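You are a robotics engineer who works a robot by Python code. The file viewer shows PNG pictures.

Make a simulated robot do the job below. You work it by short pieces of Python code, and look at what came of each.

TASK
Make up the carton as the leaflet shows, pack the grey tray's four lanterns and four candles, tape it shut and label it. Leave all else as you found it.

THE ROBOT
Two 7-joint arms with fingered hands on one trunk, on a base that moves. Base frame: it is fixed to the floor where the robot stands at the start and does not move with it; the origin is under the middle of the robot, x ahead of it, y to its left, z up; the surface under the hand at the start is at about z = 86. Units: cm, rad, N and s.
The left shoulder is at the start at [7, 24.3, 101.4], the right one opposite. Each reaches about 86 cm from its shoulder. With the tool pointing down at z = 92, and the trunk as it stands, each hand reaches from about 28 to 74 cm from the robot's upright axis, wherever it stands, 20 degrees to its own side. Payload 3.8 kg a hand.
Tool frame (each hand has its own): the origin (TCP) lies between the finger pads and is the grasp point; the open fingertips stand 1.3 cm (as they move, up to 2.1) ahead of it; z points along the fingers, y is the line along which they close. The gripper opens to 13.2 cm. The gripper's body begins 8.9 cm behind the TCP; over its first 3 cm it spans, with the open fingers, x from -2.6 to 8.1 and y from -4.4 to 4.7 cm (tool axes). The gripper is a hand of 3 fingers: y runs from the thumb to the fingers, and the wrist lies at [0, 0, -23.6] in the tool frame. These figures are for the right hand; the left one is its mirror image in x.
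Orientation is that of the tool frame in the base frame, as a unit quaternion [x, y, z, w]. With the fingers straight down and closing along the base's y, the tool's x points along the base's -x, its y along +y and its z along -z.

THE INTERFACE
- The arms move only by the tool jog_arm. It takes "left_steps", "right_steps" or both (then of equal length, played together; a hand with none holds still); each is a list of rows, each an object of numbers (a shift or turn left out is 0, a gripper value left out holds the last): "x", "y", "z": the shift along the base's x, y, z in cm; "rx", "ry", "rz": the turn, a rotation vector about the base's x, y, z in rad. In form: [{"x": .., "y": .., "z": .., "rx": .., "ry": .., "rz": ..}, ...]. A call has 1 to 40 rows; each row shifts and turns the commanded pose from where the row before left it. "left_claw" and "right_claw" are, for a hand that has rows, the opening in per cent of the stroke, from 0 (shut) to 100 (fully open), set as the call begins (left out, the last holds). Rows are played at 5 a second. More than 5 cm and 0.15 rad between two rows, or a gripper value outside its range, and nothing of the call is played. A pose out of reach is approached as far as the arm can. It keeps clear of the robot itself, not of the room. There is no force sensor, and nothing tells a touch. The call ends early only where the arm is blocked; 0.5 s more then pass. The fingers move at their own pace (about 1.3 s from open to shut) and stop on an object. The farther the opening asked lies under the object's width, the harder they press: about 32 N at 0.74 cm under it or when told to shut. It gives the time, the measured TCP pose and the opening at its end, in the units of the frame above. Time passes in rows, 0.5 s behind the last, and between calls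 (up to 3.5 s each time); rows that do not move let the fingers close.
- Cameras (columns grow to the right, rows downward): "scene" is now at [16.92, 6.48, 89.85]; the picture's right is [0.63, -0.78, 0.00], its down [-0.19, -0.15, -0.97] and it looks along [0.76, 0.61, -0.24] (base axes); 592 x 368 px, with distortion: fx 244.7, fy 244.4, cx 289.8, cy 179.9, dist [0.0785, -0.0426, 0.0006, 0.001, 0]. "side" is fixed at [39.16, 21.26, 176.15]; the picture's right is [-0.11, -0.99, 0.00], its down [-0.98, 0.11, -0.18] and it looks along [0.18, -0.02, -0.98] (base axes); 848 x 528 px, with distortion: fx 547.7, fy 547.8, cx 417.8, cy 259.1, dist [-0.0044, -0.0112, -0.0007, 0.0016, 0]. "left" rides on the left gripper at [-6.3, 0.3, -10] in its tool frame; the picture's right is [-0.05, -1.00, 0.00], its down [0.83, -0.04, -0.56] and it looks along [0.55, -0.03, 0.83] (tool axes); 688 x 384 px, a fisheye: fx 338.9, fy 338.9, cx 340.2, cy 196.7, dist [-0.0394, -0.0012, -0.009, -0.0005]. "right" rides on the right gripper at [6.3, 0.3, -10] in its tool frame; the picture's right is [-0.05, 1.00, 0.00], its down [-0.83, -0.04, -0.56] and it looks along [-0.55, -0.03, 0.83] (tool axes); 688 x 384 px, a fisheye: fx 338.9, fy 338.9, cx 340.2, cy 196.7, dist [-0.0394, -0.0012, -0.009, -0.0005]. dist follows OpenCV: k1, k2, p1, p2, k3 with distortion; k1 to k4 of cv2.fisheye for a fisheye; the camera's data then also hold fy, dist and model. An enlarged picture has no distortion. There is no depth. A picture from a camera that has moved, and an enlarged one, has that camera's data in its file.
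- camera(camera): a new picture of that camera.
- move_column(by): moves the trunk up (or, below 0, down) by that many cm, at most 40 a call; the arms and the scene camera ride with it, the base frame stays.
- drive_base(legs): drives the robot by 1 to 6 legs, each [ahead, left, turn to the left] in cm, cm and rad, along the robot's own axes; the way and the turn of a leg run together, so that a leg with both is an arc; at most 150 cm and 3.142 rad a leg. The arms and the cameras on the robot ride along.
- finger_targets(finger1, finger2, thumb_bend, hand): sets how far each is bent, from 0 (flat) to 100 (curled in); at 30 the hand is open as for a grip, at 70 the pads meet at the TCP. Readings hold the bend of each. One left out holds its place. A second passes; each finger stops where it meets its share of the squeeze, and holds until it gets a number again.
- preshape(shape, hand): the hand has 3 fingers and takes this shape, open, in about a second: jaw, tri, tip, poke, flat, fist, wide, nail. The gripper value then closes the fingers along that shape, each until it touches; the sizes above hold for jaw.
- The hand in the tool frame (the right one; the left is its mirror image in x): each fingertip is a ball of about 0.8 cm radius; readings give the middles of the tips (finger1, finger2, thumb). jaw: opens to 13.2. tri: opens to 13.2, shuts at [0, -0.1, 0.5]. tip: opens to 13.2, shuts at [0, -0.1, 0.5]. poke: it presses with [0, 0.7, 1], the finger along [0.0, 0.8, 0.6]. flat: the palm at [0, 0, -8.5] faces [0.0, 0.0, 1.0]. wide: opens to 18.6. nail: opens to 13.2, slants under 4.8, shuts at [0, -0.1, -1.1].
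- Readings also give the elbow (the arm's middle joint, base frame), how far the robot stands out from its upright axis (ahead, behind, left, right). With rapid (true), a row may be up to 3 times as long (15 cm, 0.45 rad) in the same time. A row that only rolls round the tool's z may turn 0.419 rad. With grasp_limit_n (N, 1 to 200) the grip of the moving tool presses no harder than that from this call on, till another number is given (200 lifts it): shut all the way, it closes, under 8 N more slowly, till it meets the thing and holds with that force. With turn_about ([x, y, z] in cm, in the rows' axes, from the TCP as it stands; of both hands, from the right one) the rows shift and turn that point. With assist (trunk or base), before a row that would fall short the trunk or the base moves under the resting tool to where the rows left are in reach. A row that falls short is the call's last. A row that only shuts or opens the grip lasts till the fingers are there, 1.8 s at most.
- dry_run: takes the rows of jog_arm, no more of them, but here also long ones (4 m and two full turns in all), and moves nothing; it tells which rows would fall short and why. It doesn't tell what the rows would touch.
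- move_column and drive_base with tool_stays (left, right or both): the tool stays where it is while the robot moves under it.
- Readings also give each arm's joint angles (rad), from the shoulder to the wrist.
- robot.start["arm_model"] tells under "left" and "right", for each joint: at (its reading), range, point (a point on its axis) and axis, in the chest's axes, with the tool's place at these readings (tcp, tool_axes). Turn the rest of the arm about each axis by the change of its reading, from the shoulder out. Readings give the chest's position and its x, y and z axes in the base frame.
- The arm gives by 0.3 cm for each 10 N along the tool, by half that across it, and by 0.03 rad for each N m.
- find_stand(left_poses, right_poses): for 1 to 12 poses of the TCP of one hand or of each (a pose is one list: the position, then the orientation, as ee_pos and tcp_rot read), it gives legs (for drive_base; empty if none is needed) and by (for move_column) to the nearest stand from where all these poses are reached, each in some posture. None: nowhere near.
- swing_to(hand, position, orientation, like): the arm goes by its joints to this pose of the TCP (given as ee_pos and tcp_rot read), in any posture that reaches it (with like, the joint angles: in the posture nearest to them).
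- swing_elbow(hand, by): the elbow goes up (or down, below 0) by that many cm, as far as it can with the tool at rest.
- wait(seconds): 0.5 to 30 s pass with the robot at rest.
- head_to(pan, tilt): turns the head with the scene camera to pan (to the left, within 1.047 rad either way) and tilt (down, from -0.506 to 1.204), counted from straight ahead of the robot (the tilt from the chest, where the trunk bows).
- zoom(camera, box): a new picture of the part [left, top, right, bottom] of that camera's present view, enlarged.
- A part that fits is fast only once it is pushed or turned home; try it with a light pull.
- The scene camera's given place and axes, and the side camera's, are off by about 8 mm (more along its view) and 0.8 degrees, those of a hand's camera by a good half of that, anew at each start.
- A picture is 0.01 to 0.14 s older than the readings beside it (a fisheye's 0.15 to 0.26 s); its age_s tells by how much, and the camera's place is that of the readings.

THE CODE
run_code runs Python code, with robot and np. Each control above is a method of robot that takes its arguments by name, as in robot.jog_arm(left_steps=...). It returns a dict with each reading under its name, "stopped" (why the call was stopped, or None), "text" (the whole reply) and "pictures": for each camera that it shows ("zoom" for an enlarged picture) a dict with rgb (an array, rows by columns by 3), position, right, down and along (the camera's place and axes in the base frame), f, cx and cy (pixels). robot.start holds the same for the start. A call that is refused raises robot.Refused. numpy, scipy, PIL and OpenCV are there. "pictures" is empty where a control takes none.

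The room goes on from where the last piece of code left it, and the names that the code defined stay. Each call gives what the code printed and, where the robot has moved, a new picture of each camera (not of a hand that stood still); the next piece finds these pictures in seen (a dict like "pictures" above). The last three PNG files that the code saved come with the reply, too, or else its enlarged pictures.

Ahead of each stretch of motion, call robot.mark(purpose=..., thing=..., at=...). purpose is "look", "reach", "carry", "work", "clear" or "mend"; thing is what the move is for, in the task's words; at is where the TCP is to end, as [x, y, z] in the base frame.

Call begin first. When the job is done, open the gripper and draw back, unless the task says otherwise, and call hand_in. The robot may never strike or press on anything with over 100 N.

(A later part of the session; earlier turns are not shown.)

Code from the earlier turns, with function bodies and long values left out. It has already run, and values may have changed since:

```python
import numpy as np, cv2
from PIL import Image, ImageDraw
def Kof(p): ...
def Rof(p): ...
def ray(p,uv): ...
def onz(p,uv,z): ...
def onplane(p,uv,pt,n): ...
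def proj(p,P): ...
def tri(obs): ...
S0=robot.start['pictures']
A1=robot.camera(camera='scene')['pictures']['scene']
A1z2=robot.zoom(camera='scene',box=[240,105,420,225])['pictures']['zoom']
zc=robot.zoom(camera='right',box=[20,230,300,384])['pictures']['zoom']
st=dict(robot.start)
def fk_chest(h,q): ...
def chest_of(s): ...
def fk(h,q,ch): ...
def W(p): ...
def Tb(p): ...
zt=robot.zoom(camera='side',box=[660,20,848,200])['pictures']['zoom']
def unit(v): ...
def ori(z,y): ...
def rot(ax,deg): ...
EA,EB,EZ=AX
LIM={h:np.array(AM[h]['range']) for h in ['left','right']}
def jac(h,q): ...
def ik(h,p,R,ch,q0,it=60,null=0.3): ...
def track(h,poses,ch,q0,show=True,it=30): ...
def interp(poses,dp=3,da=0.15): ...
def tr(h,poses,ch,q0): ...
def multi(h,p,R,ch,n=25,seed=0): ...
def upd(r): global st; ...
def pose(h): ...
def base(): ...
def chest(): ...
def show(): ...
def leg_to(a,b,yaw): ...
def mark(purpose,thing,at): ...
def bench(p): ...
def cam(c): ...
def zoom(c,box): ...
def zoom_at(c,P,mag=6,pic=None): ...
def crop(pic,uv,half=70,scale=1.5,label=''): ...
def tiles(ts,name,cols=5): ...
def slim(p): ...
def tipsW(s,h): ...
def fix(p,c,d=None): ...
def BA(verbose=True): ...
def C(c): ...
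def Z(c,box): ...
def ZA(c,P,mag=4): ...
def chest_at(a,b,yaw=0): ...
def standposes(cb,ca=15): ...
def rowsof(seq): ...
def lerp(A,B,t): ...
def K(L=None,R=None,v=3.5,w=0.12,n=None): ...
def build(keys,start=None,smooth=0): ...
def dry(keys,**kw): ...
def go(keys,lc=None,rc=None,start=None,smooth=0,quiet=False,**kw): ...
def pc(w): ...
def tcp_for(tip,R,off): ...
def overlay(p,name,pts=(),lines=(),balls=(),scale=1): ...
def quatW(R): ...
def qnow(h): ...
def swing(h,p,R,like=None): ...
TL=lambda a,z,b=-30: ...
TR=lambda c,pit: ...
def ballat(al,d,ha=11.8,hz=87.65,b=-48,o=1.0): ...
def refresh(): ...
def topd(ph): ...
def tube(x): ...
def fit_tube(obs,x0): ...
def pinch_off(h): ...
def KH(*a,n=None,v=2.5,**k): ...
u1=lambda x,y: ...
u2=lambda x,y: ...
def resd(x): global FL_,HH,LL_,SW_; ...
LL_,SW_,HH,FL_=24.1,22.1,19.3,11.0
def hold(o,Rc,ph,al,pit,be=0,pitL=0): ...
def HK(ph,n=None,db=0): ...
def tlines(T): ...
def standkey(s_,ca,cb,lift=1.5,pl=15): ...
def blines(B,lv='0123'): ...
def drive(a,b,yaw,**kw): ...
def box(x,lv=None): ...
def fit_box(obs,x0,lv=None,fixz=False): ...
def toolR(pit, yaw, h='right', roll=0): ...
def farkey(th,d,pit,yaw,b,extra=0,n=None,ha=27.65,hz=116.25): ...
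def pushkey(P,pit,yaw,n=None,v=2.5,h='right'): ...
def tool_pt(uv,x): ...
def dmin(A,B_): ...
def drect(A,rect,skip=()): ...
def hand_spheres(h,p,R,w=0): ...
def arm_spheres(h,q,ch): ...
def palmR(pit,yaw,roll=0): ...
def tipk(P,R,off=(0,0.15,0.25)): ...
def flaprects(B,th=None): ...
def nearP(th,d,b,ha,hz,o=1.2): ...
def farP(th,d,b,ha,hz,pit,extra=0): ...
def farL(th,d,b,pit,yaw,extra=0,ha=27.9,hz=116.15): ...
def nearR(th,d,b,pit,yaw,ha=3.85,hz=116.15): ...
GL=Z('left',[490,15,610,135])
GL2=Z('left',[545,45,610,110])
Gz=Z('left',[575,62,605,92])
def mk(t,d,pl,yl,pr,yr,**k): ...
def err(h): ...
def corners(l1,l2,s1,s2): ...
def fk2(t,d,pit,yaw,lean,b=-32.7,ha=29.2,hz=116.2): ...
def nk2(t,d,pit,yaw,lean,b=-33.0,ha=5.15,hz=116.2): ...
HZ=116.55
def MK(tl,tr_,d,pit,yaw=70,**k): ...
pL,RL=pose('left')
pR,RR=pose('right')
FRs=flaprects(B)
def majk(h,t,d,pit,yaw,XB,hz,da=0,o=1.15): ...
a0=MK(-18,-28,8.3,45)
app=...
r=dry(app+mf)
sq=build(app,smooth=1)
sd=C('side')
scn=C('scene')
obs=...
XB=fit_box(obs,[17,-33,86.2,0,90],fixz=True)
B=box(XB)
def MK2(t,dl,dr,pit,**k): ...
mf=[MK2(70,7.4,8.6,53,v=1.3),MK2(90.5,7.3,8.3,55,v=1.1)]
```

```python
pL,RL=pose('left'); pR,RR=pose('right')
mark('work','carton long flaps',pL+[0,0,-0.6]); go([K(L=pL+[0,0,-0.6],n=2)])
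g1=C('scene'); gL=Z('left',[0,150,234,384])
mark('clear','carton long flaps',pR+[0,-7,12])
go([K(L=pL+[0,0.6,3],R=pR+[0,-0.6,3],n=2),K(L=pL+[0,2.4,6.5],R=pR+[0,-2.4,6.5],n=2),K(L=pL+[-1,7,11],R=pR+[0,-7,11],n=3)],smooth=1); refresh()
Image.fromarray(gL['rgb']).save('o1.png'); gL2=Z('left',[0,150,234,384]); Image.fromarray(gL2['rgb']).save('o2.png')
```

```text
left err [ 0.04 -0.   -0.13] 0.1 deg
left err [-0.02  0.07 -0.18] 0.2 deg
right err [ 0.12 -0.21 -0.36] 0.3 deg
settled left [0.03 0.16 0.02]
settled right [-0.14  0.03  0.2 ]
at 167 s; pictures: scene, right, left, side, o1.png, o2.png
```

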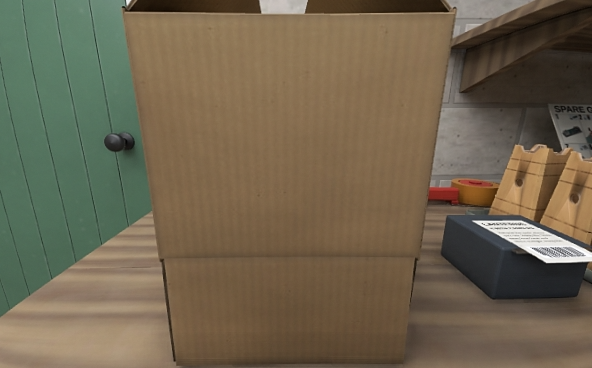

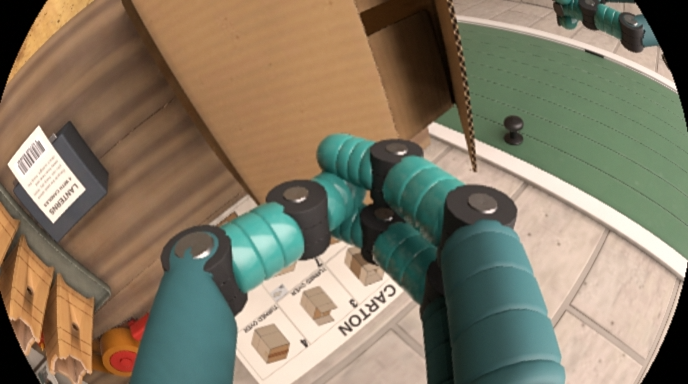

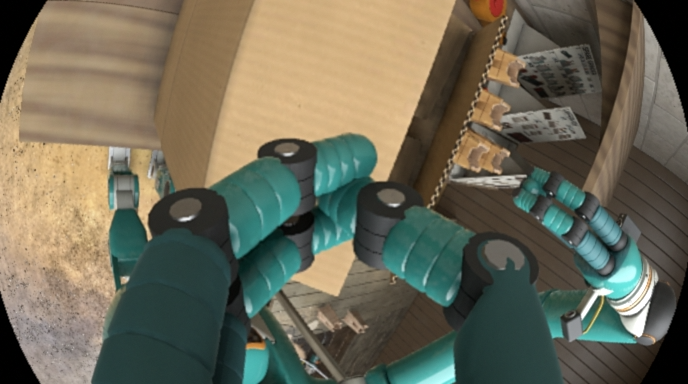

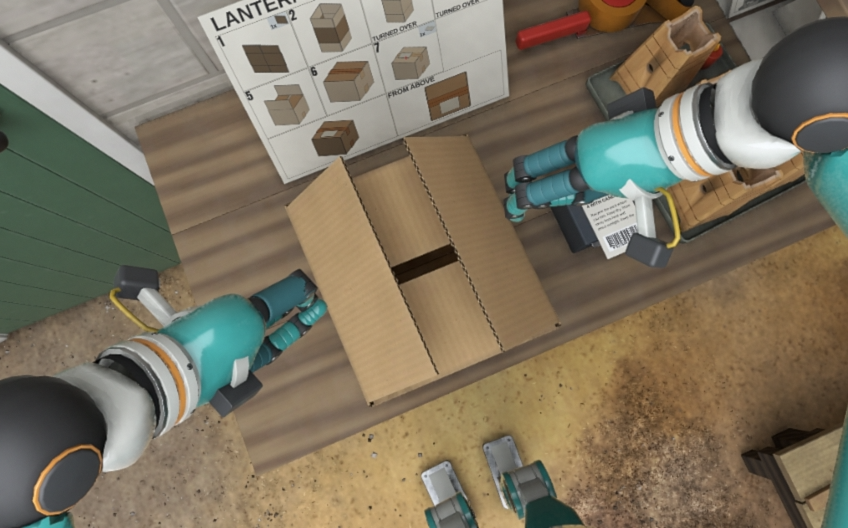

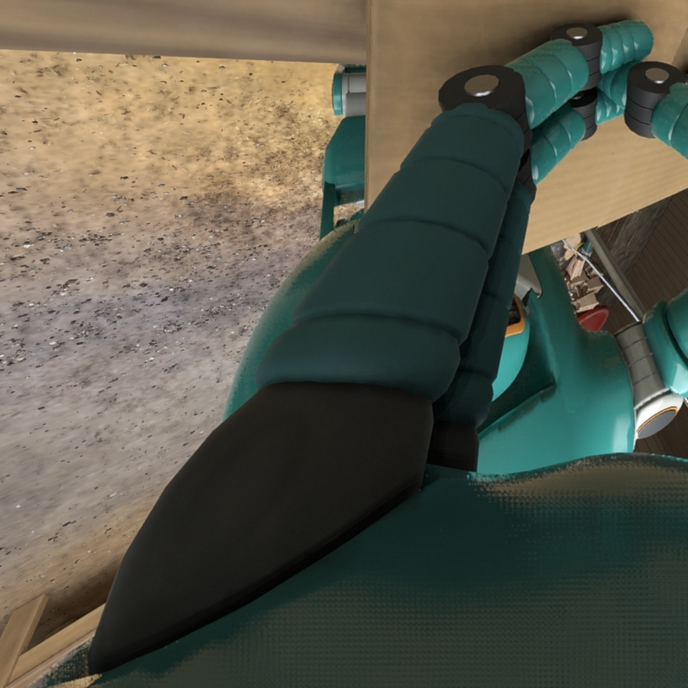

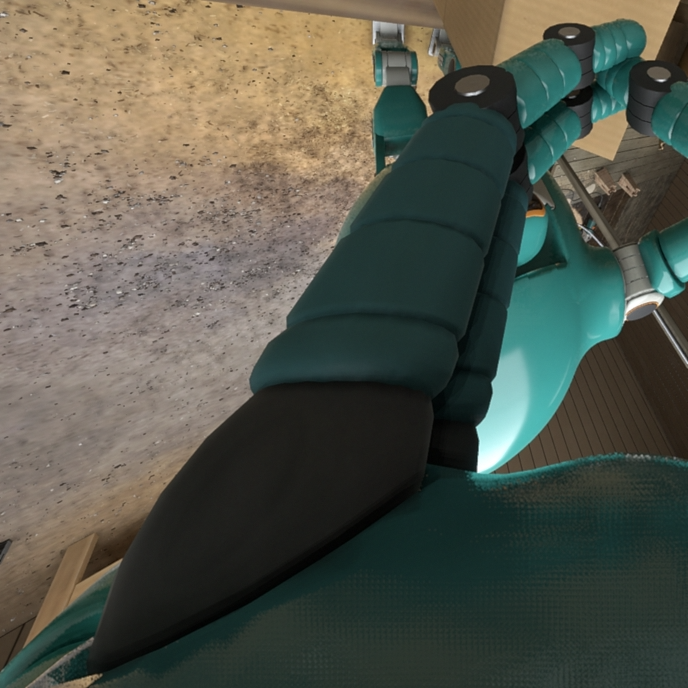

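```python
zs=fix(bench(zt),'side'); a2=fix(bench(A1z2),'scene')
print('lantern tops',tri([(zs,(572,348)),(a2,(234,64))]),tri([(zs,(626,452)),(a2,(355,58))]))
for n,uv in dict(far=[(296,8),(385,-8),(444,50),(352,105)],mid=[(395,180),(497,146),(549,243),(450,293)],nearL=[(470,382),(572,348),(626,452),(523,500)],nearR=[(692,275),(790,238),(846,335),(745,385)]).items(): print(n,onz(zs,uv,102.3).round(1).tolist())
print('bases',onz(zs,[(123,175),(200,294),(209,314),(272,446),(265,482)],86.8).round(1).tolist())
scn=C('scene'); e2_=Z('scene',[420,0,592,107]); 
print('bracket',tri([(scn,(460,93)),(fix(bench(A1),'scene'),(233,116))]))
Rg=rot(EZ,-4.6)@ori(-EZ,EA); PG=np.array([50.55,-77.2,89.5])
for a0,b0,yw in[(-22,-60,30),(-24,-60,35),(-24,-55,45),(-26,-58,45),(-26,-55,55),(-28,-55,60),(-22,-55,35)]:
    ch=chest_at(a0,b0,yw); q,e,m=ik('right',PG,Rg,ch,[1.7,0.8,-1.3,0.6,1.6,-1.5,1.0],null=0.05); pts=fk('right',q,ch)[2]
    print(a0,b0,yw,q,'err %.1f'%e,'sh',pts[1],'elb',pts[3])
print(st['stands out'])
```

```text
lantern tops (array([ 18.18, -84.85, 105.09]), [1.69, 1.69]) (array([ 11.68, -87.25, 103.87]), [0.03, 0.03])
far [[39.3, -84.3, 102.3], [38.4, -89.1, 102.3], [34.3, -90.4, 102.3], [33.4, -84.5, 102.3]]
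mid [[28.8, -84.7, 102.3], [28.6, -90.3, 102.3], [22.9, -90.3, 102.3], [22.4, -84.4, 102.3]]
nearL [[17.8, -83.1, 102.3], [17.5, -88.7, 102.3], [11.7, -88.5, 102.3], [11.5, -82.6, 102.3]]
nearR [[18.7, -96.1, 102.3], [18.6, -101.7, 102.3], [13.0, -101.7, 102.3], [12.6, -95.7, 102.3]]
bases [[39.8, -80.7, 86.8], [31.1, -81.6, 86.8], [29.7, -81.6, 86.8], [20.8, -81.3, 86.8], [19.0, -80.0, 86.8]]
bracket (array([ 64.93, -86.42, 116.5 ]), [0.22, 0.22])
-22 -60 30 [ 1.29  1.16 -1.26  0.85  1.68 -1.41  0.55] err 0.0 sh [ -8.05 -79.08 119.13] elb [ 23.03 -88.   117.63]
-24 -60 35 [ 1.23  1.24 -1.24  0.81  1.71 -1.4   0.51] err 0.0 sh [ -8.46 -77.84 119.03] elb [ 22.61 -86.81 117.81]
-24 -55 45 [ 0.97  1.62 -1.25  1.02  1.93 -1.26  0.45] err 0.0 sh [ -5.71 -70.19 118.61] elb [ 22.89 -85.09 121.32]
-26 -58 45 [ 1.03  1.5  -1.22  0.88  1.86 -1.32  0.45] err 0.0 sh [ -7.68 -73.1  118.7 ] elb [ 22.4  -85.03 119.54]
-26 -55 55 [ 0.81  1.8  -1.41  1.01  2.23 -1.13  0.31] err 0.0 sh [ -5.43 -67.02 118.39] elb [ 23.07 -81.21 124.23]
-28 -55 60 [ 0.72  1.82 -1.51  0.89  2.43 -1.11  0.17] err 0.0 sh [ -6.5  -65.31 118.3 ] elb [ 22.78 -77.79 124.21]
-22 -55 35 [ 1.15  1.4  -1.24  0.98  1.76 -1.35  0.51] err 0.0 sh [ -6.5  -72.93 118.89] elb [ 22.81 -86.66 119.08]
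[57.1, 28.0, 46.8, 46.1]
at 169 s; pictures: 437_zoom.png
```

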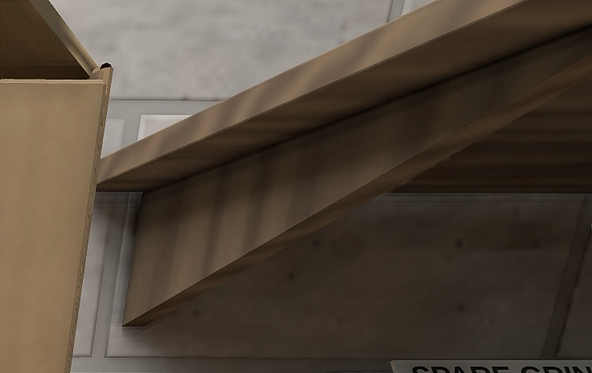

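```python
show()
ps=C('side'); pc_=C('scene')
from PIL import Image
Image.fromarray(ps['rgb']).save('side.png'); Image.fromarray(pc_['rgb']).save('scene.png')
```

```text
left [ 15.8  -23.34 129.09] z [ 0.21 -0.53 -0.82] y [-0.3   0.76 -0.57] w 0.01 q [ 2.32  1.11 -1.73  1.35  2.48 -1.25  2.61] elb [-13.18   5.35 140.66]
right [ 16.99 -44.44 128.62] z [ 0.18  0.55 -0.82] y [0.25 0.78 0.58] w 0.0 q [ 1.8   0.96 -0.81  1.25  1.94 -1.64 -0.38] elb [ -6.13 -72.21 130.17]
base [-35.71 -34.1    0.34] trunk [-48.1, 0.1] t 166.5
at 171 s; pictures: side.png, scene.png
```

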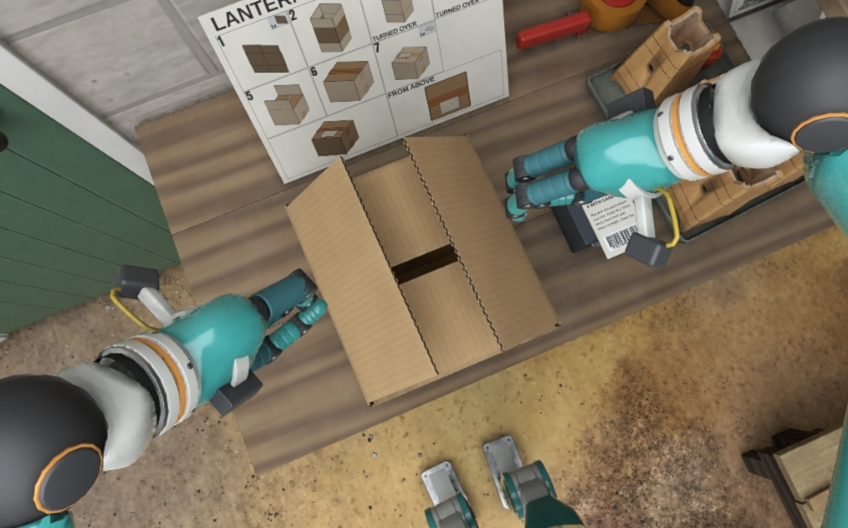

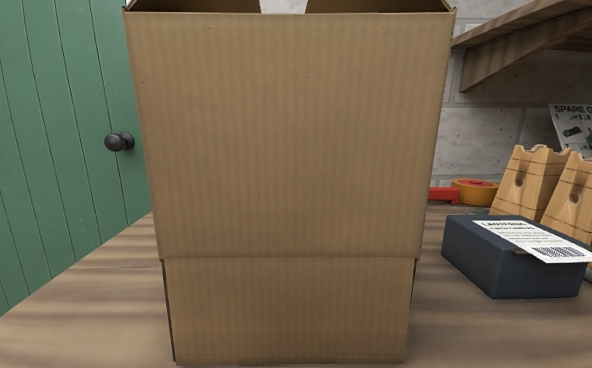

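```python
print(LIM)
print(st['stands out'], st['trunk travel left (down, up)'], chest())
print(st['text'][:1500])
```

```text
{'left': array([[-1.15,  2.97],
       [-0.4 ,  2.57],
       [-2.57,  2.57],
       [ 0.03,  2.51],
       [-2.86,  2.86],
       [-2.01,  2.01],
       [-3.  ,  3.  ]]), 'right': array([[-1.15,  2.97],
       [-0.4 ,  2.57],
       [-2.57,  2.57],
       [ 0.03,  2.51],
       [-2.86,  2.86],
       [-2.01,  2.01],
       [-3.  ,  3.  ]])}
[57.1, 28.0, 46.8, 46.1] [-48.1, 0.1] (array([-37.48, -33.83, 118.25]), array([[ 0.99, -0.  ,  0.12],
       [ 0.  ,  1.  ,  0.  ],
       [-0.12,  0.  ,  0.99]]))
time_s: 0.0
left_ee_pos: [36.1, 44.19, 95.81]
left_tcp_rot: [0.0, 1.0, 0.0, 0.0]
left_width: 13.17
left_shape: jaw
left_bend: [30.0, 30.0, 30.0]
left_fingertips: [[-1.22, 7.35, 0.53], [1.24, 7.38, 0.51], [0.02, -7.55, 0.36]]
left_joint angles: [0.11, 1.698, 0.962, 1.953, -1.258, 2.011, -1.011]
left_elbow: [12.22, 56.1, 106.36]
right_ee_pos: [36.94, 4.21, 101.84]
right_tcp_rot: [0.0, 1.0, 0.001, 0.0]
right_width: 13.19
right_shape: jaw
right_bend: [30.0, 30.0, 30.0]
right_fingertips: [[1.17, 7.43, 0.46], [-1.2, 7.35, 0.52], [0.04, -7.53, 0.34]]
right_joint angles: [2.299, 0.55, -0.855, 1.744, 1.904, -2.011, 0.258]
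right_elbow: [40.78, -22.01, 112.08]
trunk travel left (down, up): [-32.5, 15.7]
robot x, y, heading: [0.07, 0.01, 0.002]
stands out: [47.6, 28.3, 62.5, 30.4]
chest position: [5.19, -0.07, 102.57]
chest axes: [[0.8578, 0.0, -0.514], [0.0, 1.0, 0.0], [0.514, 0.0, 0.8578]]
head pan, tilt: [0.677, 0.244]
at 171 s; pictures: none, as the robot has not moved
```

```python
z1=Z('side',[500,0,760,162]); Image.fromarray(z1['rgb']).save('a.png')
z2=Z('scene',[400,0,592,260]); Image.fromarray(z2['rgb']).save('b.png')
z3=C('right'); Image.fromarray(z3['rgb']).save('c.png')
```

```text
at 174 s; pictures: a.png, b.png, c.png
```

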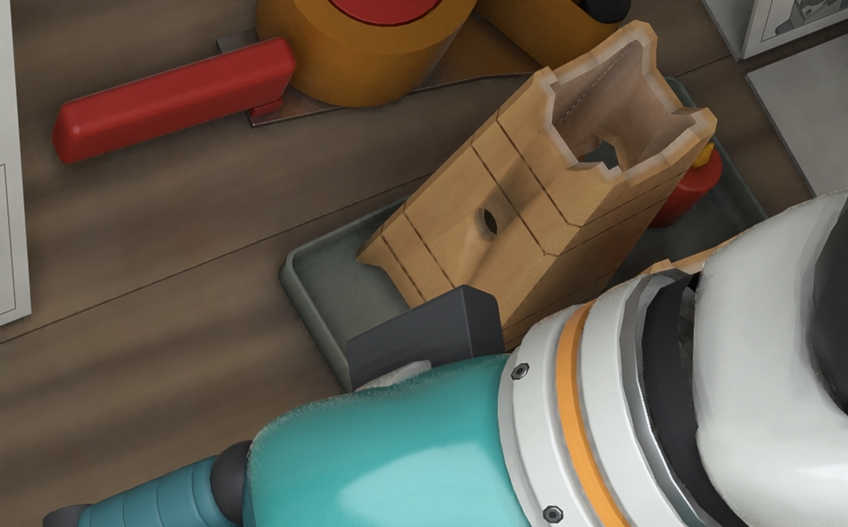

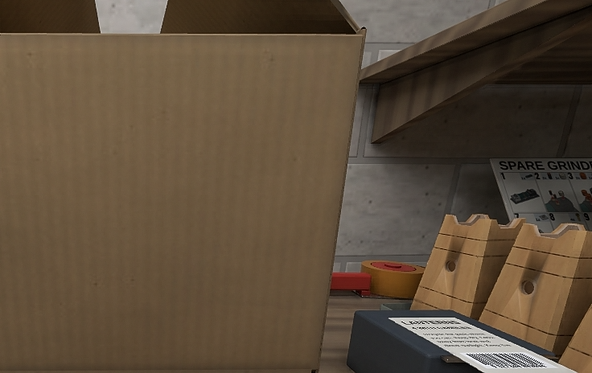

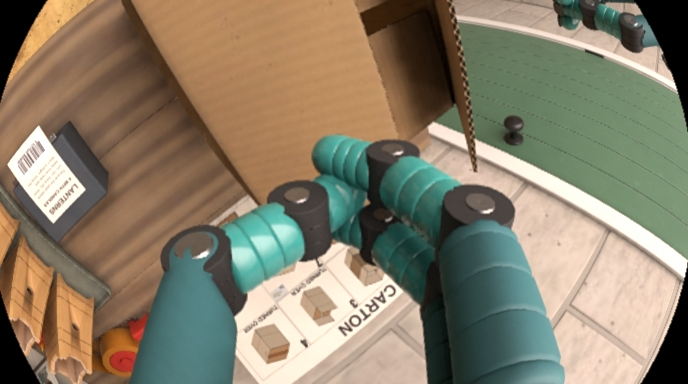

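```python
import os,glob
print(glob.glob('*.png'))
for n,v in list(globals().items()):
    if isinstance(v,dict) and 'rgb' in v: print(n,np.asarray(v['rgb']).shape,np.round(v['position'],1),np.round(v['along'],2),round(v['f']))
    elif isinstance(v,dict) and any(isinstance(x,dict) and 'rgb' in x for x in v.values()): print('DICT',n,list(v.keys()))
```

```text
['o3.png', 'a.png', 'c.png', 'scene.png', 'cal_scene.png', 'cal_right.png', 'cal_side.png', 'o1.png', 'cal2.png', 'o2.png', 'side.png', 'b.png']
DICT seen ['scene', 'right', 'left', 'side']
DICT S0 ['scene', 'right', 'left', 'side']
s (528, 848, 3) [ 39.2  21.3 176.2] [ 0.18 -0.02 -0.98] 548
z1 (527, 848, 3) [  7.5 -30.2 176.5] [ 0.16 -0.07 -0.98] 1770
z2 (373, 592, 3) [-14.4 -35.1 109.4] [ 0.97 -0.   -0.24] 345
z3 (384, 688, 3) [  9.4 -47.7 137.1] [ 0.67  0.26 -0.7 ] 339
A1 (368, 592, 3) [18.3 -3.5 92.4] [ 0.94 -0.34  0.  ] 245
A1z1 (373, 592, 3) [18.3 -3.5 92.4] [ 0.94 -0.34  0.  ] 964
A1z2 (373, 592, 3) [18.3 -3.5 92.4] [ 0.94 -0.34  0.  ] 766
A1z3 (373, 592, 3) [18.3 -3.5 92.4] [ 0.94 -0.34  0.  ] 542
sc (368, 592, 3) [16.9  6.5 89.8] [ 0.76  0.61 -0.24] 245
L0 (384, 688, 3) [ 42.3  44.6 105.9] [-0.55 -0.03 -0.83] 339
R0 (384, 688, 3) [ 30.8   4.4 111.9] [ 0.55 -0.03 -0.83] 339
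za (527, 848, 3) [ 39.2  21.3 176.2] [ 0.18 -0.02 -0.98] 4099
zb (527, 848, 3) [ 39.2  21.3 176.2] [ 0.18 -0.02 -0.98] 4119
zc (688, 688, 3) [ 30.8   4.4 111.9] [ 0.55 -0.03 -0.83] 336
g (527, 848, 3) [ 39.2  21.3 176.2] [ 0.18 -0.02 -0.98] 2105
zg (527, 848, 3) [ 39.2  21.3 176.2] [ 0.18 -0.02 -0.98] 3249
zt (527, 848, 3) [ 39.2  21.3 176.2] [ 0.18 -0.02 -0.98] 1589
pic (368, 592, 3) [-18.  -38.3  89.8] [ 0.9   0.37 -0.24] 245
z (688, 688, 3) [-27.2 -29.5 127.5] [ 0.55 -0.03 -0.83] 1645
z3p (373, 592, 3) [-18.  -38.3  89.8] [ 0.9   0.37 -0.24] 494
e1 (373, 592, 3) [-36.7 -35.2 109.2] [ 0.97 -0.01 -0.24] 623
e2 (527, 848, 3) [  7.5 -30.2 176.5] [ 0.16 -0.07 -0.98] 2183
e3 (688, 688, 3) [ -5.7 -43.   96.7] [ 0.96 -0.23  0.14] 914
sd (528, 848, 3) [  7.5 -30.2 176.5] [ 0.16 -0.07 -0.98] 548
scn (368, 592, 3) [-14.4 -35.1 109.4] [ 0.97 -0.   -0.24] 245
lp (384, 688, 3) [ 24.  -33.6 133. ] [-0.07  0.01 -1.  ] 339
e4 (384, 688, 3) [-11.9 -40.6  92.3] [ 0.97 -0.23 -0.04] 339
e5 (688, 688, 3) [-11.9 -40.6  92.3] [ 0.97 -0.23 -0.04] 948
e6 (527, 848, 3) [  7.5 -30.2 176.5] [ 0.16 -0.07 -0.98] 2211
f1 (373, 592, 3) [-14.4 -35.1 109.3] [ 0.97 -0.   -0.24] 494
f2 (527, 848, 3) [  7.5 -30.2 176.5] [ 0.16 -0.07 -0.98] 1697
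f3 (688, 688, 3) [  4.4 -31.1 126.7] [ 0.68 -0.15 -0.71] 160
g1 (368, 592, 3) [-14.4 -35.1 109.3] [ 0.97 -0.   -0.24] 245
g2 (528, 848, 3) [  7.5 -30.2 176.5] [ 0.16 -0.07 -0.98] 548
g3 (368, 592, 3) [-36.7 -35.2 109.3] [ 0.97 -0.   -0.24] 245
g4 (528, 848, 3) [  7.5 -30.2 176.5] [ 0.16 -0.07 -0.98] 548
g5 (368, 592, 3) [-36.7 -35.2 109.3] [ 0.97 -0.   -0.24] 245
g6 (528, 848, 3) [  7.5 -30.2 176.5] [ 0.16 -0.07 -0.98] 548
GL (688, 688, 3) [ 29.7 -31.4 136.8] [ 0.19 -0.1  -0.98] 816
GL2 (688, 688, 3) [ 29.7 -31.4 136.8] [ 0.19 -0.1  -0.98] 1362
gs (527, 848, 3) [  7.5 -30.2 176.5] [ 0.16 -0.07 -0.98] 2105
Gz (688, 688, 3) [ 29.7 -31.4 136.8] [ 0.19 -0.1  -0.98] 2566
rp (384, 688, 3) [  4.4 -31.1 126.7] [ 0.68 -0.15 -0.71] 339
gL (688, 688, 3) [ 20.2 -23.1 125. ] [-0.33 -0.67 -0.67] 287
gL2 (688, 688, 3) [ 19.2 -16.  136.6] [-0.33 -0.66 -0.67] 287
zs (527, 848, 3) [  7.5 -30.2 176.5] [ 0.16 -0.07 -0.98] 1589
a2 (373, 592, 3) [-20.2 -49.3  92.7] [ 0.8 -0.6  0. ] 766
e2_ (373, 592, 3) [-14.4 -35.1 109.4] [ 0.97 -0.   -0.24] 778
ps (528, 848, 3) [  7.5 -30.2 176.5] [ 0.16 -0.07 -0.98] 548
pc_ (368, 592, 3) [-14.4 -35.1 109.4] [ 0.97 -0.   -0.24] 245
at 174 s; pictures: none, as the robot has not moved
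```

```python
Image.fromarray(GL2['rgb']).save('a.png');Image.fromarray(Gz['rgb']).save('b.png');Image.fromarray(GL['rgb']).save('c.png')
```

```text
at 174 s; pictures: a.png, b.png, c.png
```

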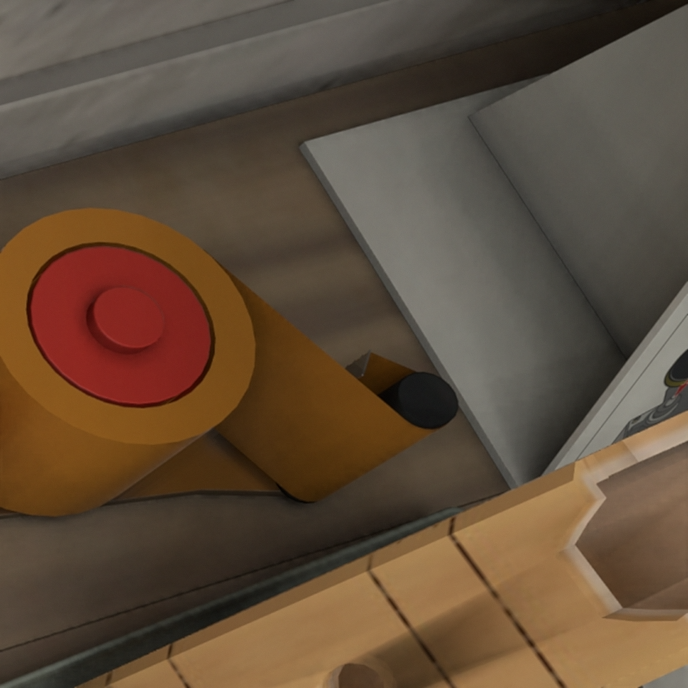

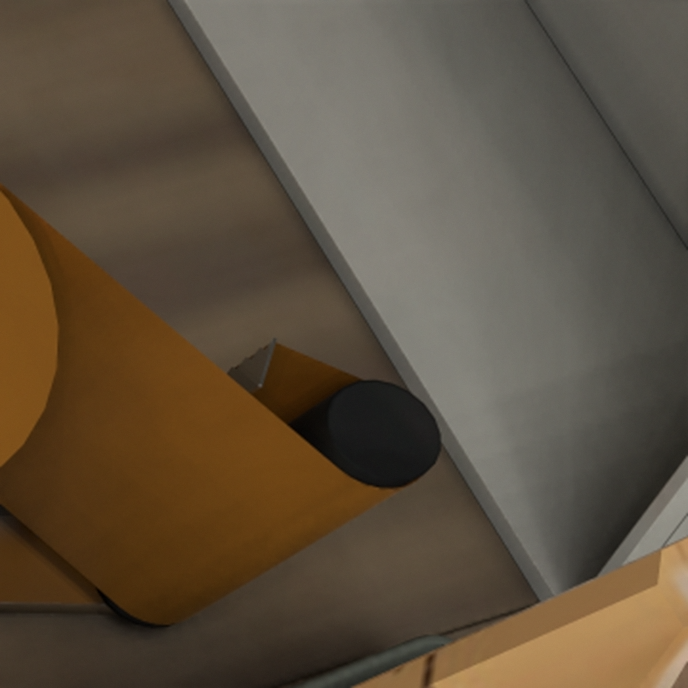

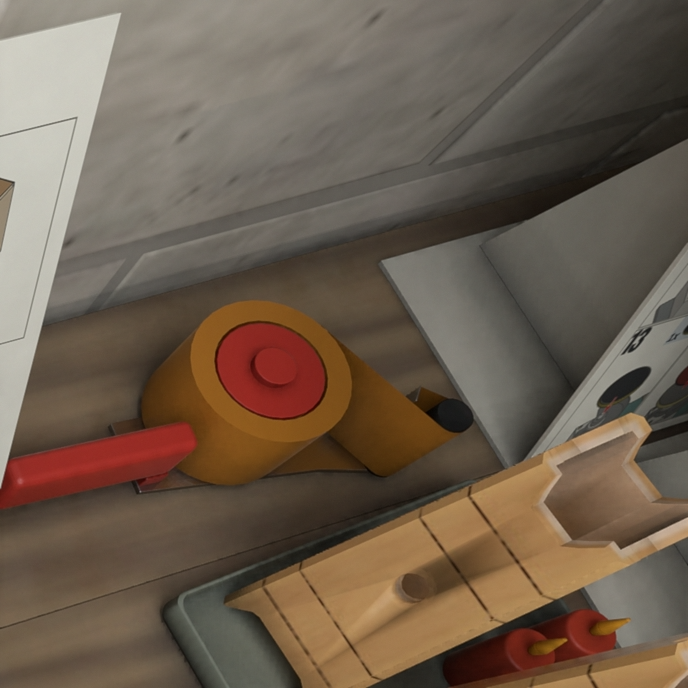

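```python
z1=Z('side',[380,400,620,528]); Image.fromarray(z1['rgb']).save('a.png')
for uv in [(437,463),(500,437),(545,497)]:
    print(uv,[np.round(onz(ps,uv,z),1) for z in (0,3,60,110)])
r=robot.find_stand(right_poses=[list(map(float,W(np.array(PG))))+quatW(Rg)])
print(r['text'] if isinstance(r,dict) else r)
L=C('left'); Image.fromarray(L['rgb']).save('b.png')
print(np.array(base()))
```

```text
(437, 463) [array([-24.2, -24.8,   0. ]), array([-23.7, -24.9,   3. ]), array([-13.4, -26.6,  60. ]), array([ -4.4, -28.2, 110. ])]
(500, 437) [array([-24.4, -45.8,   0. ]), array([-23.9, -45.5,   3. ]), array([-13.6, -40.5,  60. ]), array([ -4.5, -36.1, 110. ])]
(545, 497) [array([-45.7, -51.4,   0. ]), array([-44.8, -51.1,   3. ]), array([-27.6, -44.2,  60. ]), array([-12.5, -38.2, 110. ])]
legs: [[15.0, -7.5, 0.0], [0.0, 0.0, 0.524]]
by: -10.0
[-35.71 -34.1    0.34]
at 176 s; pictures: scene, side, a.png, b.png
```

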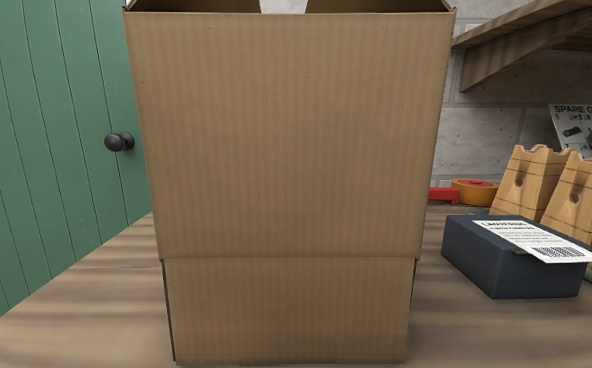

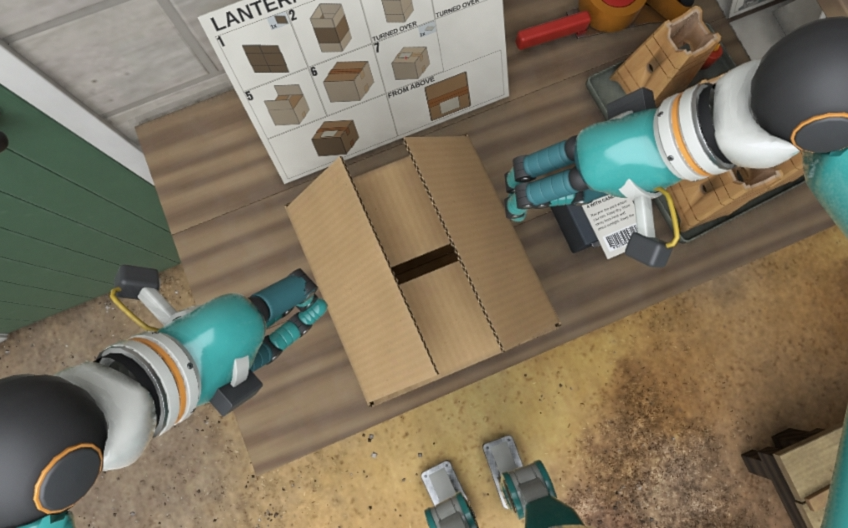

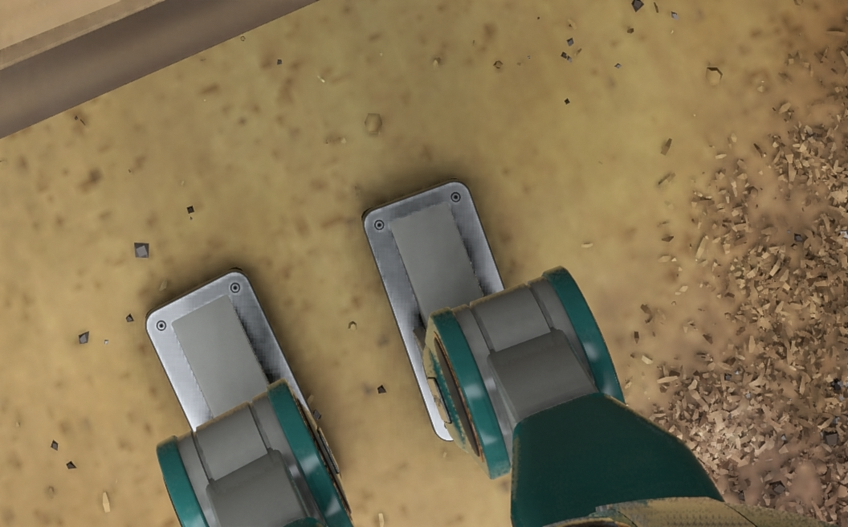

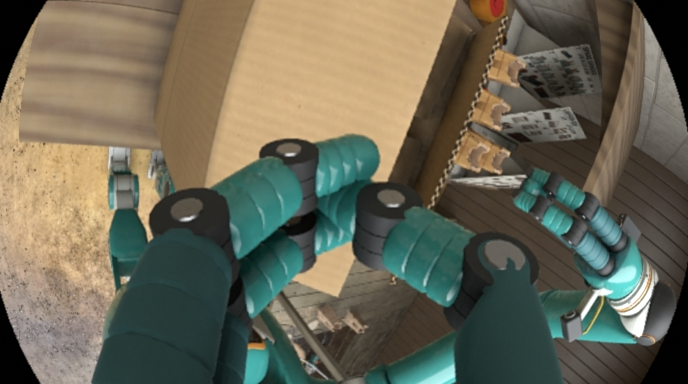

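```python
def dbox(A,lo,hi):
    c=np.array([x[0] for x in A]); r_=np.array([x[1] for x in A]); d=np.linalg.norm(np.maximum(0,np.maximum(np.array(lo)-c,c-np.array(hi))),axis=1)-r_
    i=d.argmin(); return round(float(d[i]),1),A[i][2]
def arm2(h,q,ch):
    pts=fk(h,q,ch)[2]
    return [(pts[5]+(pts[3]-pts[5])*t,4.2,'fore') for t in np.linspace(0.15,0.85,6)]+[(pts[3],5.2,'elbow')]+[(pts[3]+(pts[1]-pts[3])*t,5.0,'upper') for t in (0.25,0.5,0.75)]
OB={'shelf':((17.3,-160,127.5),(65,-79.4,131)),'lanF':((32,-91,86),(41,-81.5,104)),'lanM':((21,-91.5,86),(30.3,-82,104)),'lanN':((10,-103,86),(20,-80,104)),
    'block':((10.4,-72.6,86),(24.5,-61.6,93.8)),'carton':((4.6,-46.3,86),(29.3,-23.2,117.2)),'tent':((4.6,-42,117),(29.3,-27.4,124.6)),'wall':((63,-200,0),(70,30,200))}
RECT={'leaf':((43.2,-62.6,86.3),(0,42,0),(14.8,0,26.7)),'brk':((64.9,-87.5,116.5),(0,3,0),(-36,0,11))}
def clear(A,skip=(),thr=4):
    o=[(dbox(A,*v),k) for k,v in OB.items() if k not in skip]+[(drect(A,v),k) for k,v in RECT.items() if k not in skip]
    return [(k,d[0],d[1]) for d,k in sorted(o) if d[0]<thr]
GT=np.array([19.3,3.3,-0.35])   # TCP in gun frame
def gun_spheres(p,R):
    S=[((0,0,z),1.3,'roller') for z in(-1.5,1.6)]+[((10.4+3.3*np.cos(t),5.9+3.3*np.sin(t),z),2.0,'roll') for t in np.arange(8)*np.pi/4 for z in(-0.8,0.9)]
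    S+=[((x,3.3,0),1.7,'handle') for x in(18,21,24,27.5)]+[((x,0.8,2.2),0.9,'plate') for x in(3,6,10,14,17.5)]+[((1.2,2.4,z),0.6,'blade') for z in(-2,2)]
    return [(np.array(p)+R@(np.array(c)-GT),r_,n) for c,r_,n in S]
def gunpose(ar,zr,beta,b=-34.7,yaw=0,piv=None):
    X=np.array([-np.cos(np.radians(beta)),0,np.sin(np.radians(beta))]); R=np.c_[X,np.cross(EB,X),EB]
    return np.array([ar,b,zr])+R@GT,R
def sim(h,poses,ch,q0,w=0,gun=False,skip=(),thr=3,step=4):
    q=np.array(q0)
    for k,(A,B_) in enumerate(zip(poses[:-1],poses[1:])):
        P=interp([A,B_],dp=step)[1:]; worst={}; me=0; mm=9
        for i,(p,R) in enumerate(P):
            c=ch if not callable(ch) else ch(k,(i+1)/len(P))
            q,e,m=ik(h,p,R,c,q,it=14); me=max(me,e); mm=min(mm,m)
            S=hand_spheres(h,p,R,w)+arm2(h,q,c)+(gun_spheres(p,R) if gun else [])
            for n,d,part in clear(S,skip,thr):
                if n not in worst or d<worst[n][0]: worst[n]=(d,part)
        print(h[0],np.round(B_[0],1),'q',np.round(q,2),'err %.1f marg %.2f'%(me,mm),'elb',np.round(fk(h,q,c)[2][3]),worst)
    return q
refresh()
S1=(-22,-45,32); ch0=chest(); ch1=chest_at(*S1)
RH=rot(EB,-20)@rot(EZ,20)@Rg; PH=np.array([24,-64,112.])
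q=sim('right',[pose('right'),(np.array([19,-52,127.]),lerp(pose('right'),(PH,RH),0.35)[1]),(PH,RH)],ch0,qnow('right'))
chf=lambda k,t: chest_at(*(np.array(base())*(1-(k+t)/4)+np.array(S1)*(k+t)/4))
q=sim('right',[(PH,RH)]*5,chf,q)
q=sim('right',[(PH,RH),(np.array([42,-72,104.]),rot(EB,-8)@Rg),(np.array(PG)+[0,0.5,7],Rg),(np.array(PG),Rg)],ch1,q,w=5); qG=q
```

```text
r [ 19. -52. 127.] q [ 1.89  1.13 -1.05  1.31  1.92 -1.58 -0.17] err 0.0 marg 0.40 elb [ -9. -76. 133.] {}
r [ 24. -64. 112.] q [ 1.78  1.2  -1.35  1.39  1.64 -1.42  0.33] err 0.0 marg 0.48 elb [-10. -78. 129.] {}
r [ 24. -64. 112.] q [ 1.77  1.47 -1.35  1.73  1.65 -1.44  0.53] err 0.0 marg 0.57 elb [ -7. -83. 130.] {}
r [ 24. -64. 112.] q [ 1.76  1.71 -1.33  2.    1.66 -1.47  0.7 ] err 0.0 marg 0.51 elb [ -3. -87. 130.] {}
r [ 24. -64. 112.] q [ 1.74  1.93 -1.27  2.23  1.71 -1.51  0.85] err 0.0 marg 0.28 elb [  1. -90. 130.] {}
r [ 24. -64. 112.] q [ 1.7   2.13 -1.17  2.43  1.79 -1.54  0.99] err 0.0 marg 0.09 elb [  5. -91. 130.] {}
r [ 42. -72. 104.] q [ 1.32  1.85 -1.23  1.59  1.78 -1.4   0.71] err 0.0 marg 0.19 elb [ 13. -87. 128.] {'shelf': (-4.2, 'fore'), 'brk': (2.0, 'fore')}
r [ 50.6 -76.7  96.5] q [ 1.25  1.45 -1.23  0.8   1.77 -1.5   0.26] err 0.0 marg 0.51 elb [ 21. -79. 122.] {'shelf': (-3.5, 'fore'), 'brk': (0.8, 'fore')}
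r [ 50.6 -77.2  89.5] q [ 1.09  1.38 -1.17  0.75  1.77 -1.39  0.24] err 0.0 marg 0.57 elb [ 21. -79. 118.] {'shelf': (2.4, 'elbow')}
at 178 s; pictures: none, as the robot has not moved
```

```python
Image.fromarray(S0['side']['rgb']).save('a.png');Image.fromarray(S0['left']['rgb']).save('b.png');Image.fromarray(zc['rgb']).save('c.png')
print(S0['left']['position'],S0['side']['position'])
```

```text
[ 42.29  44.57 105.94] [ 39.16  21.26 176.15]
at 178 s; pictures: a.png, b.png, c.png
```

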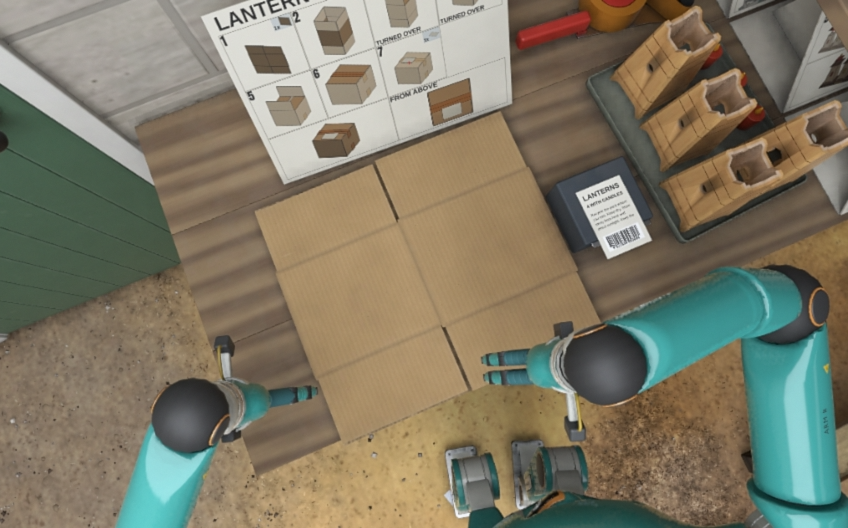

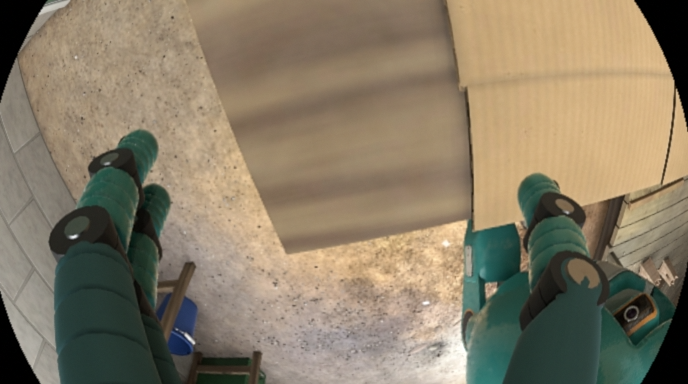

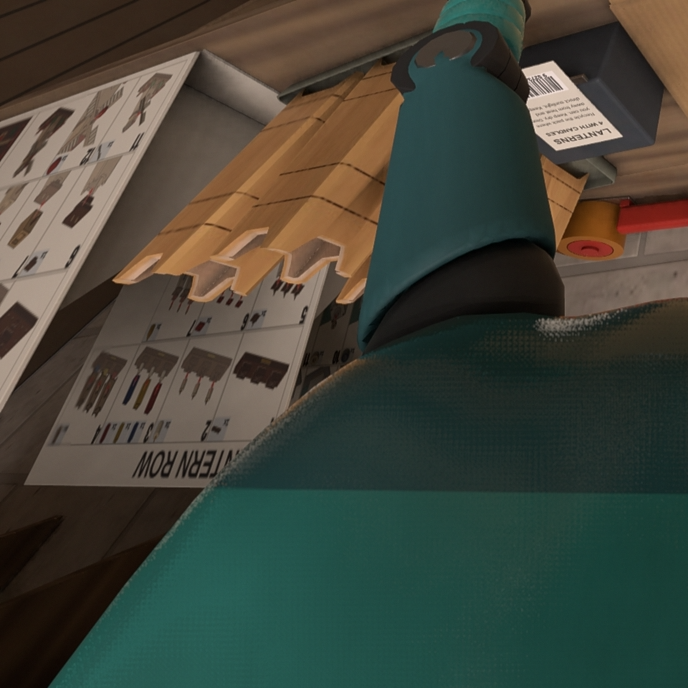

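```python
pts=fk('right',qnow('right'),chest())[2]; print(pts, np.linalg.norm(pts[3]-pts[1]),np.linalg.norm(pts[5]-pts[3]))
S1=(-22.5,-39,36); ch0=chest(); ch1=chest_at(*S1)
RH=rot(EB,-42)@Rg; PH=np.array([36,-66,110.])
RLh=toolR(60,-10,'left',0); PLh=np.array([10.,-34.9,129.])
midR=(np.array([22,-54,125.]),lerp(pose('right'),(PH,RH),0.4)[1])
q=sim('right',[pose('right'),midR,(PH,RH)],ch0,qnow('right'),w=5)
ql=sim('left',[pose('left'),(PLh,RLh)],ch0,qnow('left'),w=8.5)
b0_=np.array(base()); chf=lambda k,t: chest_at(*(b0_*(1-(k+t)/4)+np.array(S1)*(k+t)/4))
q=sim('right',[(PH,RH)]*5,chf,q,w=5); ql=sim('left',[(PLh,RLh)]*5,chf,ql,w=8.5)
q=sim('right',[(PH,RH),(np.array([47,-74,101.]),rot(EB,-15)@Rg),(np.array(PG)+[0,0.5,5],Rg),(np.array(PG),Rg)],ch1,q,w=5); qG=q
kk=[K(L=(np.array([13.,-28,130]),lerp(pose('left'),(PLh,RLh),0.4)[1]),R=midR),K(L=(PLh,RLh),R=(PH,RH))]
dry(kk,smooth=2);
```

```text
[[-35.44 -51.22 118.01]
 [-33.15 -57.37 120.15]
 [-25.33 -62.47 122.66]
 [ -6.08 -72.06 130.09]
 [  1.34 -68.8  135.91]
 [ 12.92 -57.18 147.75]
 [ 13.88 -54.18 143.26]] 32.368064583058995 29.90628514436842
r [ 22. -54. 125.] q [ 1.74  1.21 -0.96  1.44  1.81 -1.37 -0.02] err 0.0 marg 0.45 elb [-11. -79. 129.] {}
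r [ 36. -66. 110.] q [ 1.55  1.07 -1.15  1.2   1.27 -1.06  0.62] err 0.0 marg 0.71 elb [ -7. -77. 123.] {}
l [ 10.  -34.9 129. ] q [ 2.41  0.79 -1.46  1.56  1.86 -1.47  2.7 ] err 0.0 marg 0.29 elb [-11.  -5. 144.] {'tent': (1.8, 'tip')}
r [ 36. -66. 110.] q [ 1.44  1.43 -1.13  1.59  1.25 -1.08  0.85] err 0.0 marg 0.92 elb [ -5. -82. 125.] {}
r [ 36. -66. 110.] q [ 1.32  1.77 -1.11  1.89  1.26 -1.05  1.02] err 0.0 marg 0.62 elb [ -3. -85. 128.] {}
r [ 36. -66. 110.] q [ 1.23  2.12 -1.14  2.13  1.3  -0.94  1.15] err 0.0 marg 0.38 elb [ -2. -85. 132.] {}
r [ 36. -66. 110.] q [ 1.28  2.46 -1.29  2.34  1.31 -0.86  1.21] err 0.0 marg 0.10 elb [ -2. -85. 134.] {}
l [ 10.  -34.9 129. ] q [ 2.43  0.71 -1.39  1.58  1.89 -1.44  2.68] err 0.0 marg 0.32 elb [-12.  -5. 144.] {'tent': (2.5, 'tip')}
l [ 10.  -34.9 129. ] q [ 2.44  0.65 -1.31  1.61  1.9  -1.42  2.65] err 0.0 marg 0.35 elb [-13.  -6. 144.] {'tent': (2.5, 'tip')}
l [ 10.  -34.9 129. ] q [ 2.45  0.6  -1.24  1.64  1.92 -1.4   2.62] err 0.0 marg 0.38 elb [-14.  -6. 144.] {'tent': (2.5, 'tip')}
l [ 10.  -34.9 129. ] q [ 2.45  0.57 -1.16  1.69  1.94 -1.38  2.58] err 0.0 marg 0.43 elb [-15.  -7. 144.] {'tent': (2.5, 'tip')}
r [ 47. -74. 101.] q [ 1.2   1.97 -1.38  1.42  1.87 -1.11  0.44] err 0.0 marg 0.18 elb [ 12. -81. 129.] {'shelf': (-3.9, 'fore')}
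r [ 50.6 -76.7  94.5] q [ 1.11  1.53 -1.29  0.65  1.92 -1.44  0.06] err 0.0 marg 0.57 elb [ 21. -73. 121.] {'shelf': (-3.1, 'elbow')}
r [ 50.6 -77.2  89.5] q [ 0.96  1.45 -1.13  0.58  1.87 -1.39  0.03] err 0.0 marg 0.54 elb [ 21. -73. 118.] {}
12 rows: every row is in reach
left fingertips at the last pose, as now bent (base frame): [[44.1, 17.1, 129.4], [42.0, 17.0, 128.1], [42.9, 17.4, 128.9]]
right fingertips at the last pose, as now bent (base frame): [[76.6, -3.7, 109.7], [76.7, -6.1, 109.5], [76.8, -4.9, 110.0]]
at 180 s; pictures: scene, side
```

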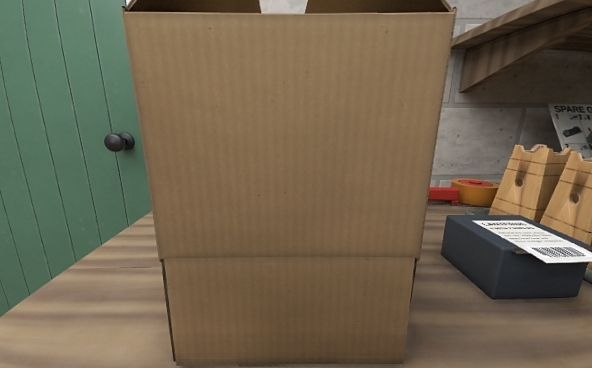

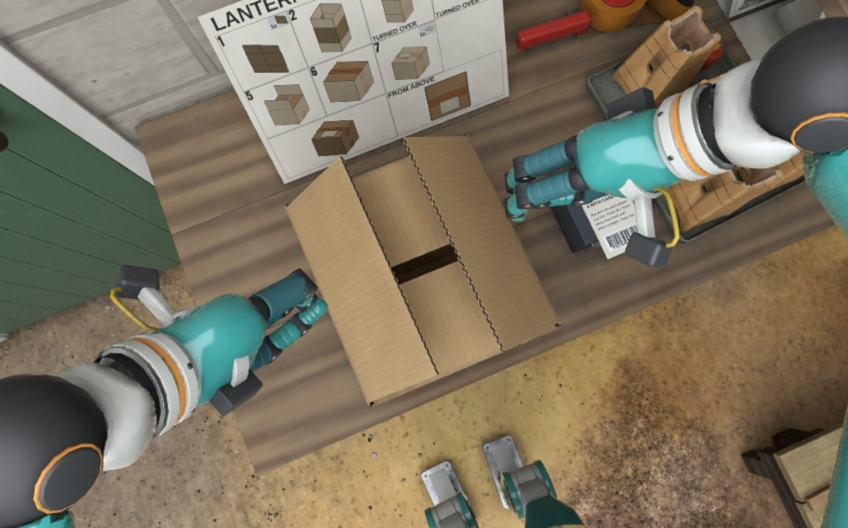

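```python
mark('reach','tape gun',PH)
ok=go(kk,lc=pc(8.5),rc=pc(6),smooth=2); show()
if ok:
    r=drive(*S1,tool_stays='both'); print(r['stopped'],r['text'][:300]); show()
```

```text
left err [-0.25 -0.21  0.15] 0.4 deg
right err [ 0.02  0.08 -0.12] 0.3 deg
left [  9.75 -35.11 129.15] z [ 0.5  -0.09 -0.86] y [ 0.18  0.98 -0.01] w 8.25 q [ 2.64  0.78 -1.79  1.57  2.09 -1.25  2.62] elb [-15.87  -6.72 148.11]
right [ 36.02 -65.92 109.88] z [ 0.67  0.   -0.74] y [ 0.74 -0.09  0.67] w 5.97 q [ 1.52  1.06 -1.09  1.2   1.24 -1.09  0.62] elb [ -7.33 -76.88 122.8 ]
base [-35.71 -34.1    0.34] trunk [-48.1, 0.1] t 183.1
base [-22.34 -38.74  36.1 ]
None time_s: 188.8
left_ee_pos: [42.68, 17.55, 129.19]
left_tcp_rot: [-0.057, 0.964, 0.016, 0.259]
left_width: 8.25
left_shape: jaw
left_bend: [44.0, 44.0, 46.0]
left_fingertips: [[-1.22, 4.99, 0.46], [1.15, 5.09, 0.69], [-0.05, -5.03, 0.4]]
left_joint angles: [2.728, 0.646, -1.506, 1.702, 2.22, -1.122, 
left [  9.8  -34.84 129.19] z [ 0.49 -0.08 -0.87] y [0.16 0.99 0.  ] w 8.25 q [ 2.73  0.65 -1.51  1.7   2.22 -1.12  2.43] elb [-21.42 -10.   149.62]
right [ 36.18 -65.34 109.92] z [ 0.67  0.01 -0.75] y [ 0.74 -0.08  0.66] w 5.97 q [ 1.2   2.48 -1.23  2.35  1.32 -0.82  1.23] elb [ -1.7  -83.81 135.15]
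base [-22.34 -38.74  36.1 ] trunk [-47.9, 0.3] t 188.8
at 189 s; pictures: scene, right, left, side
```

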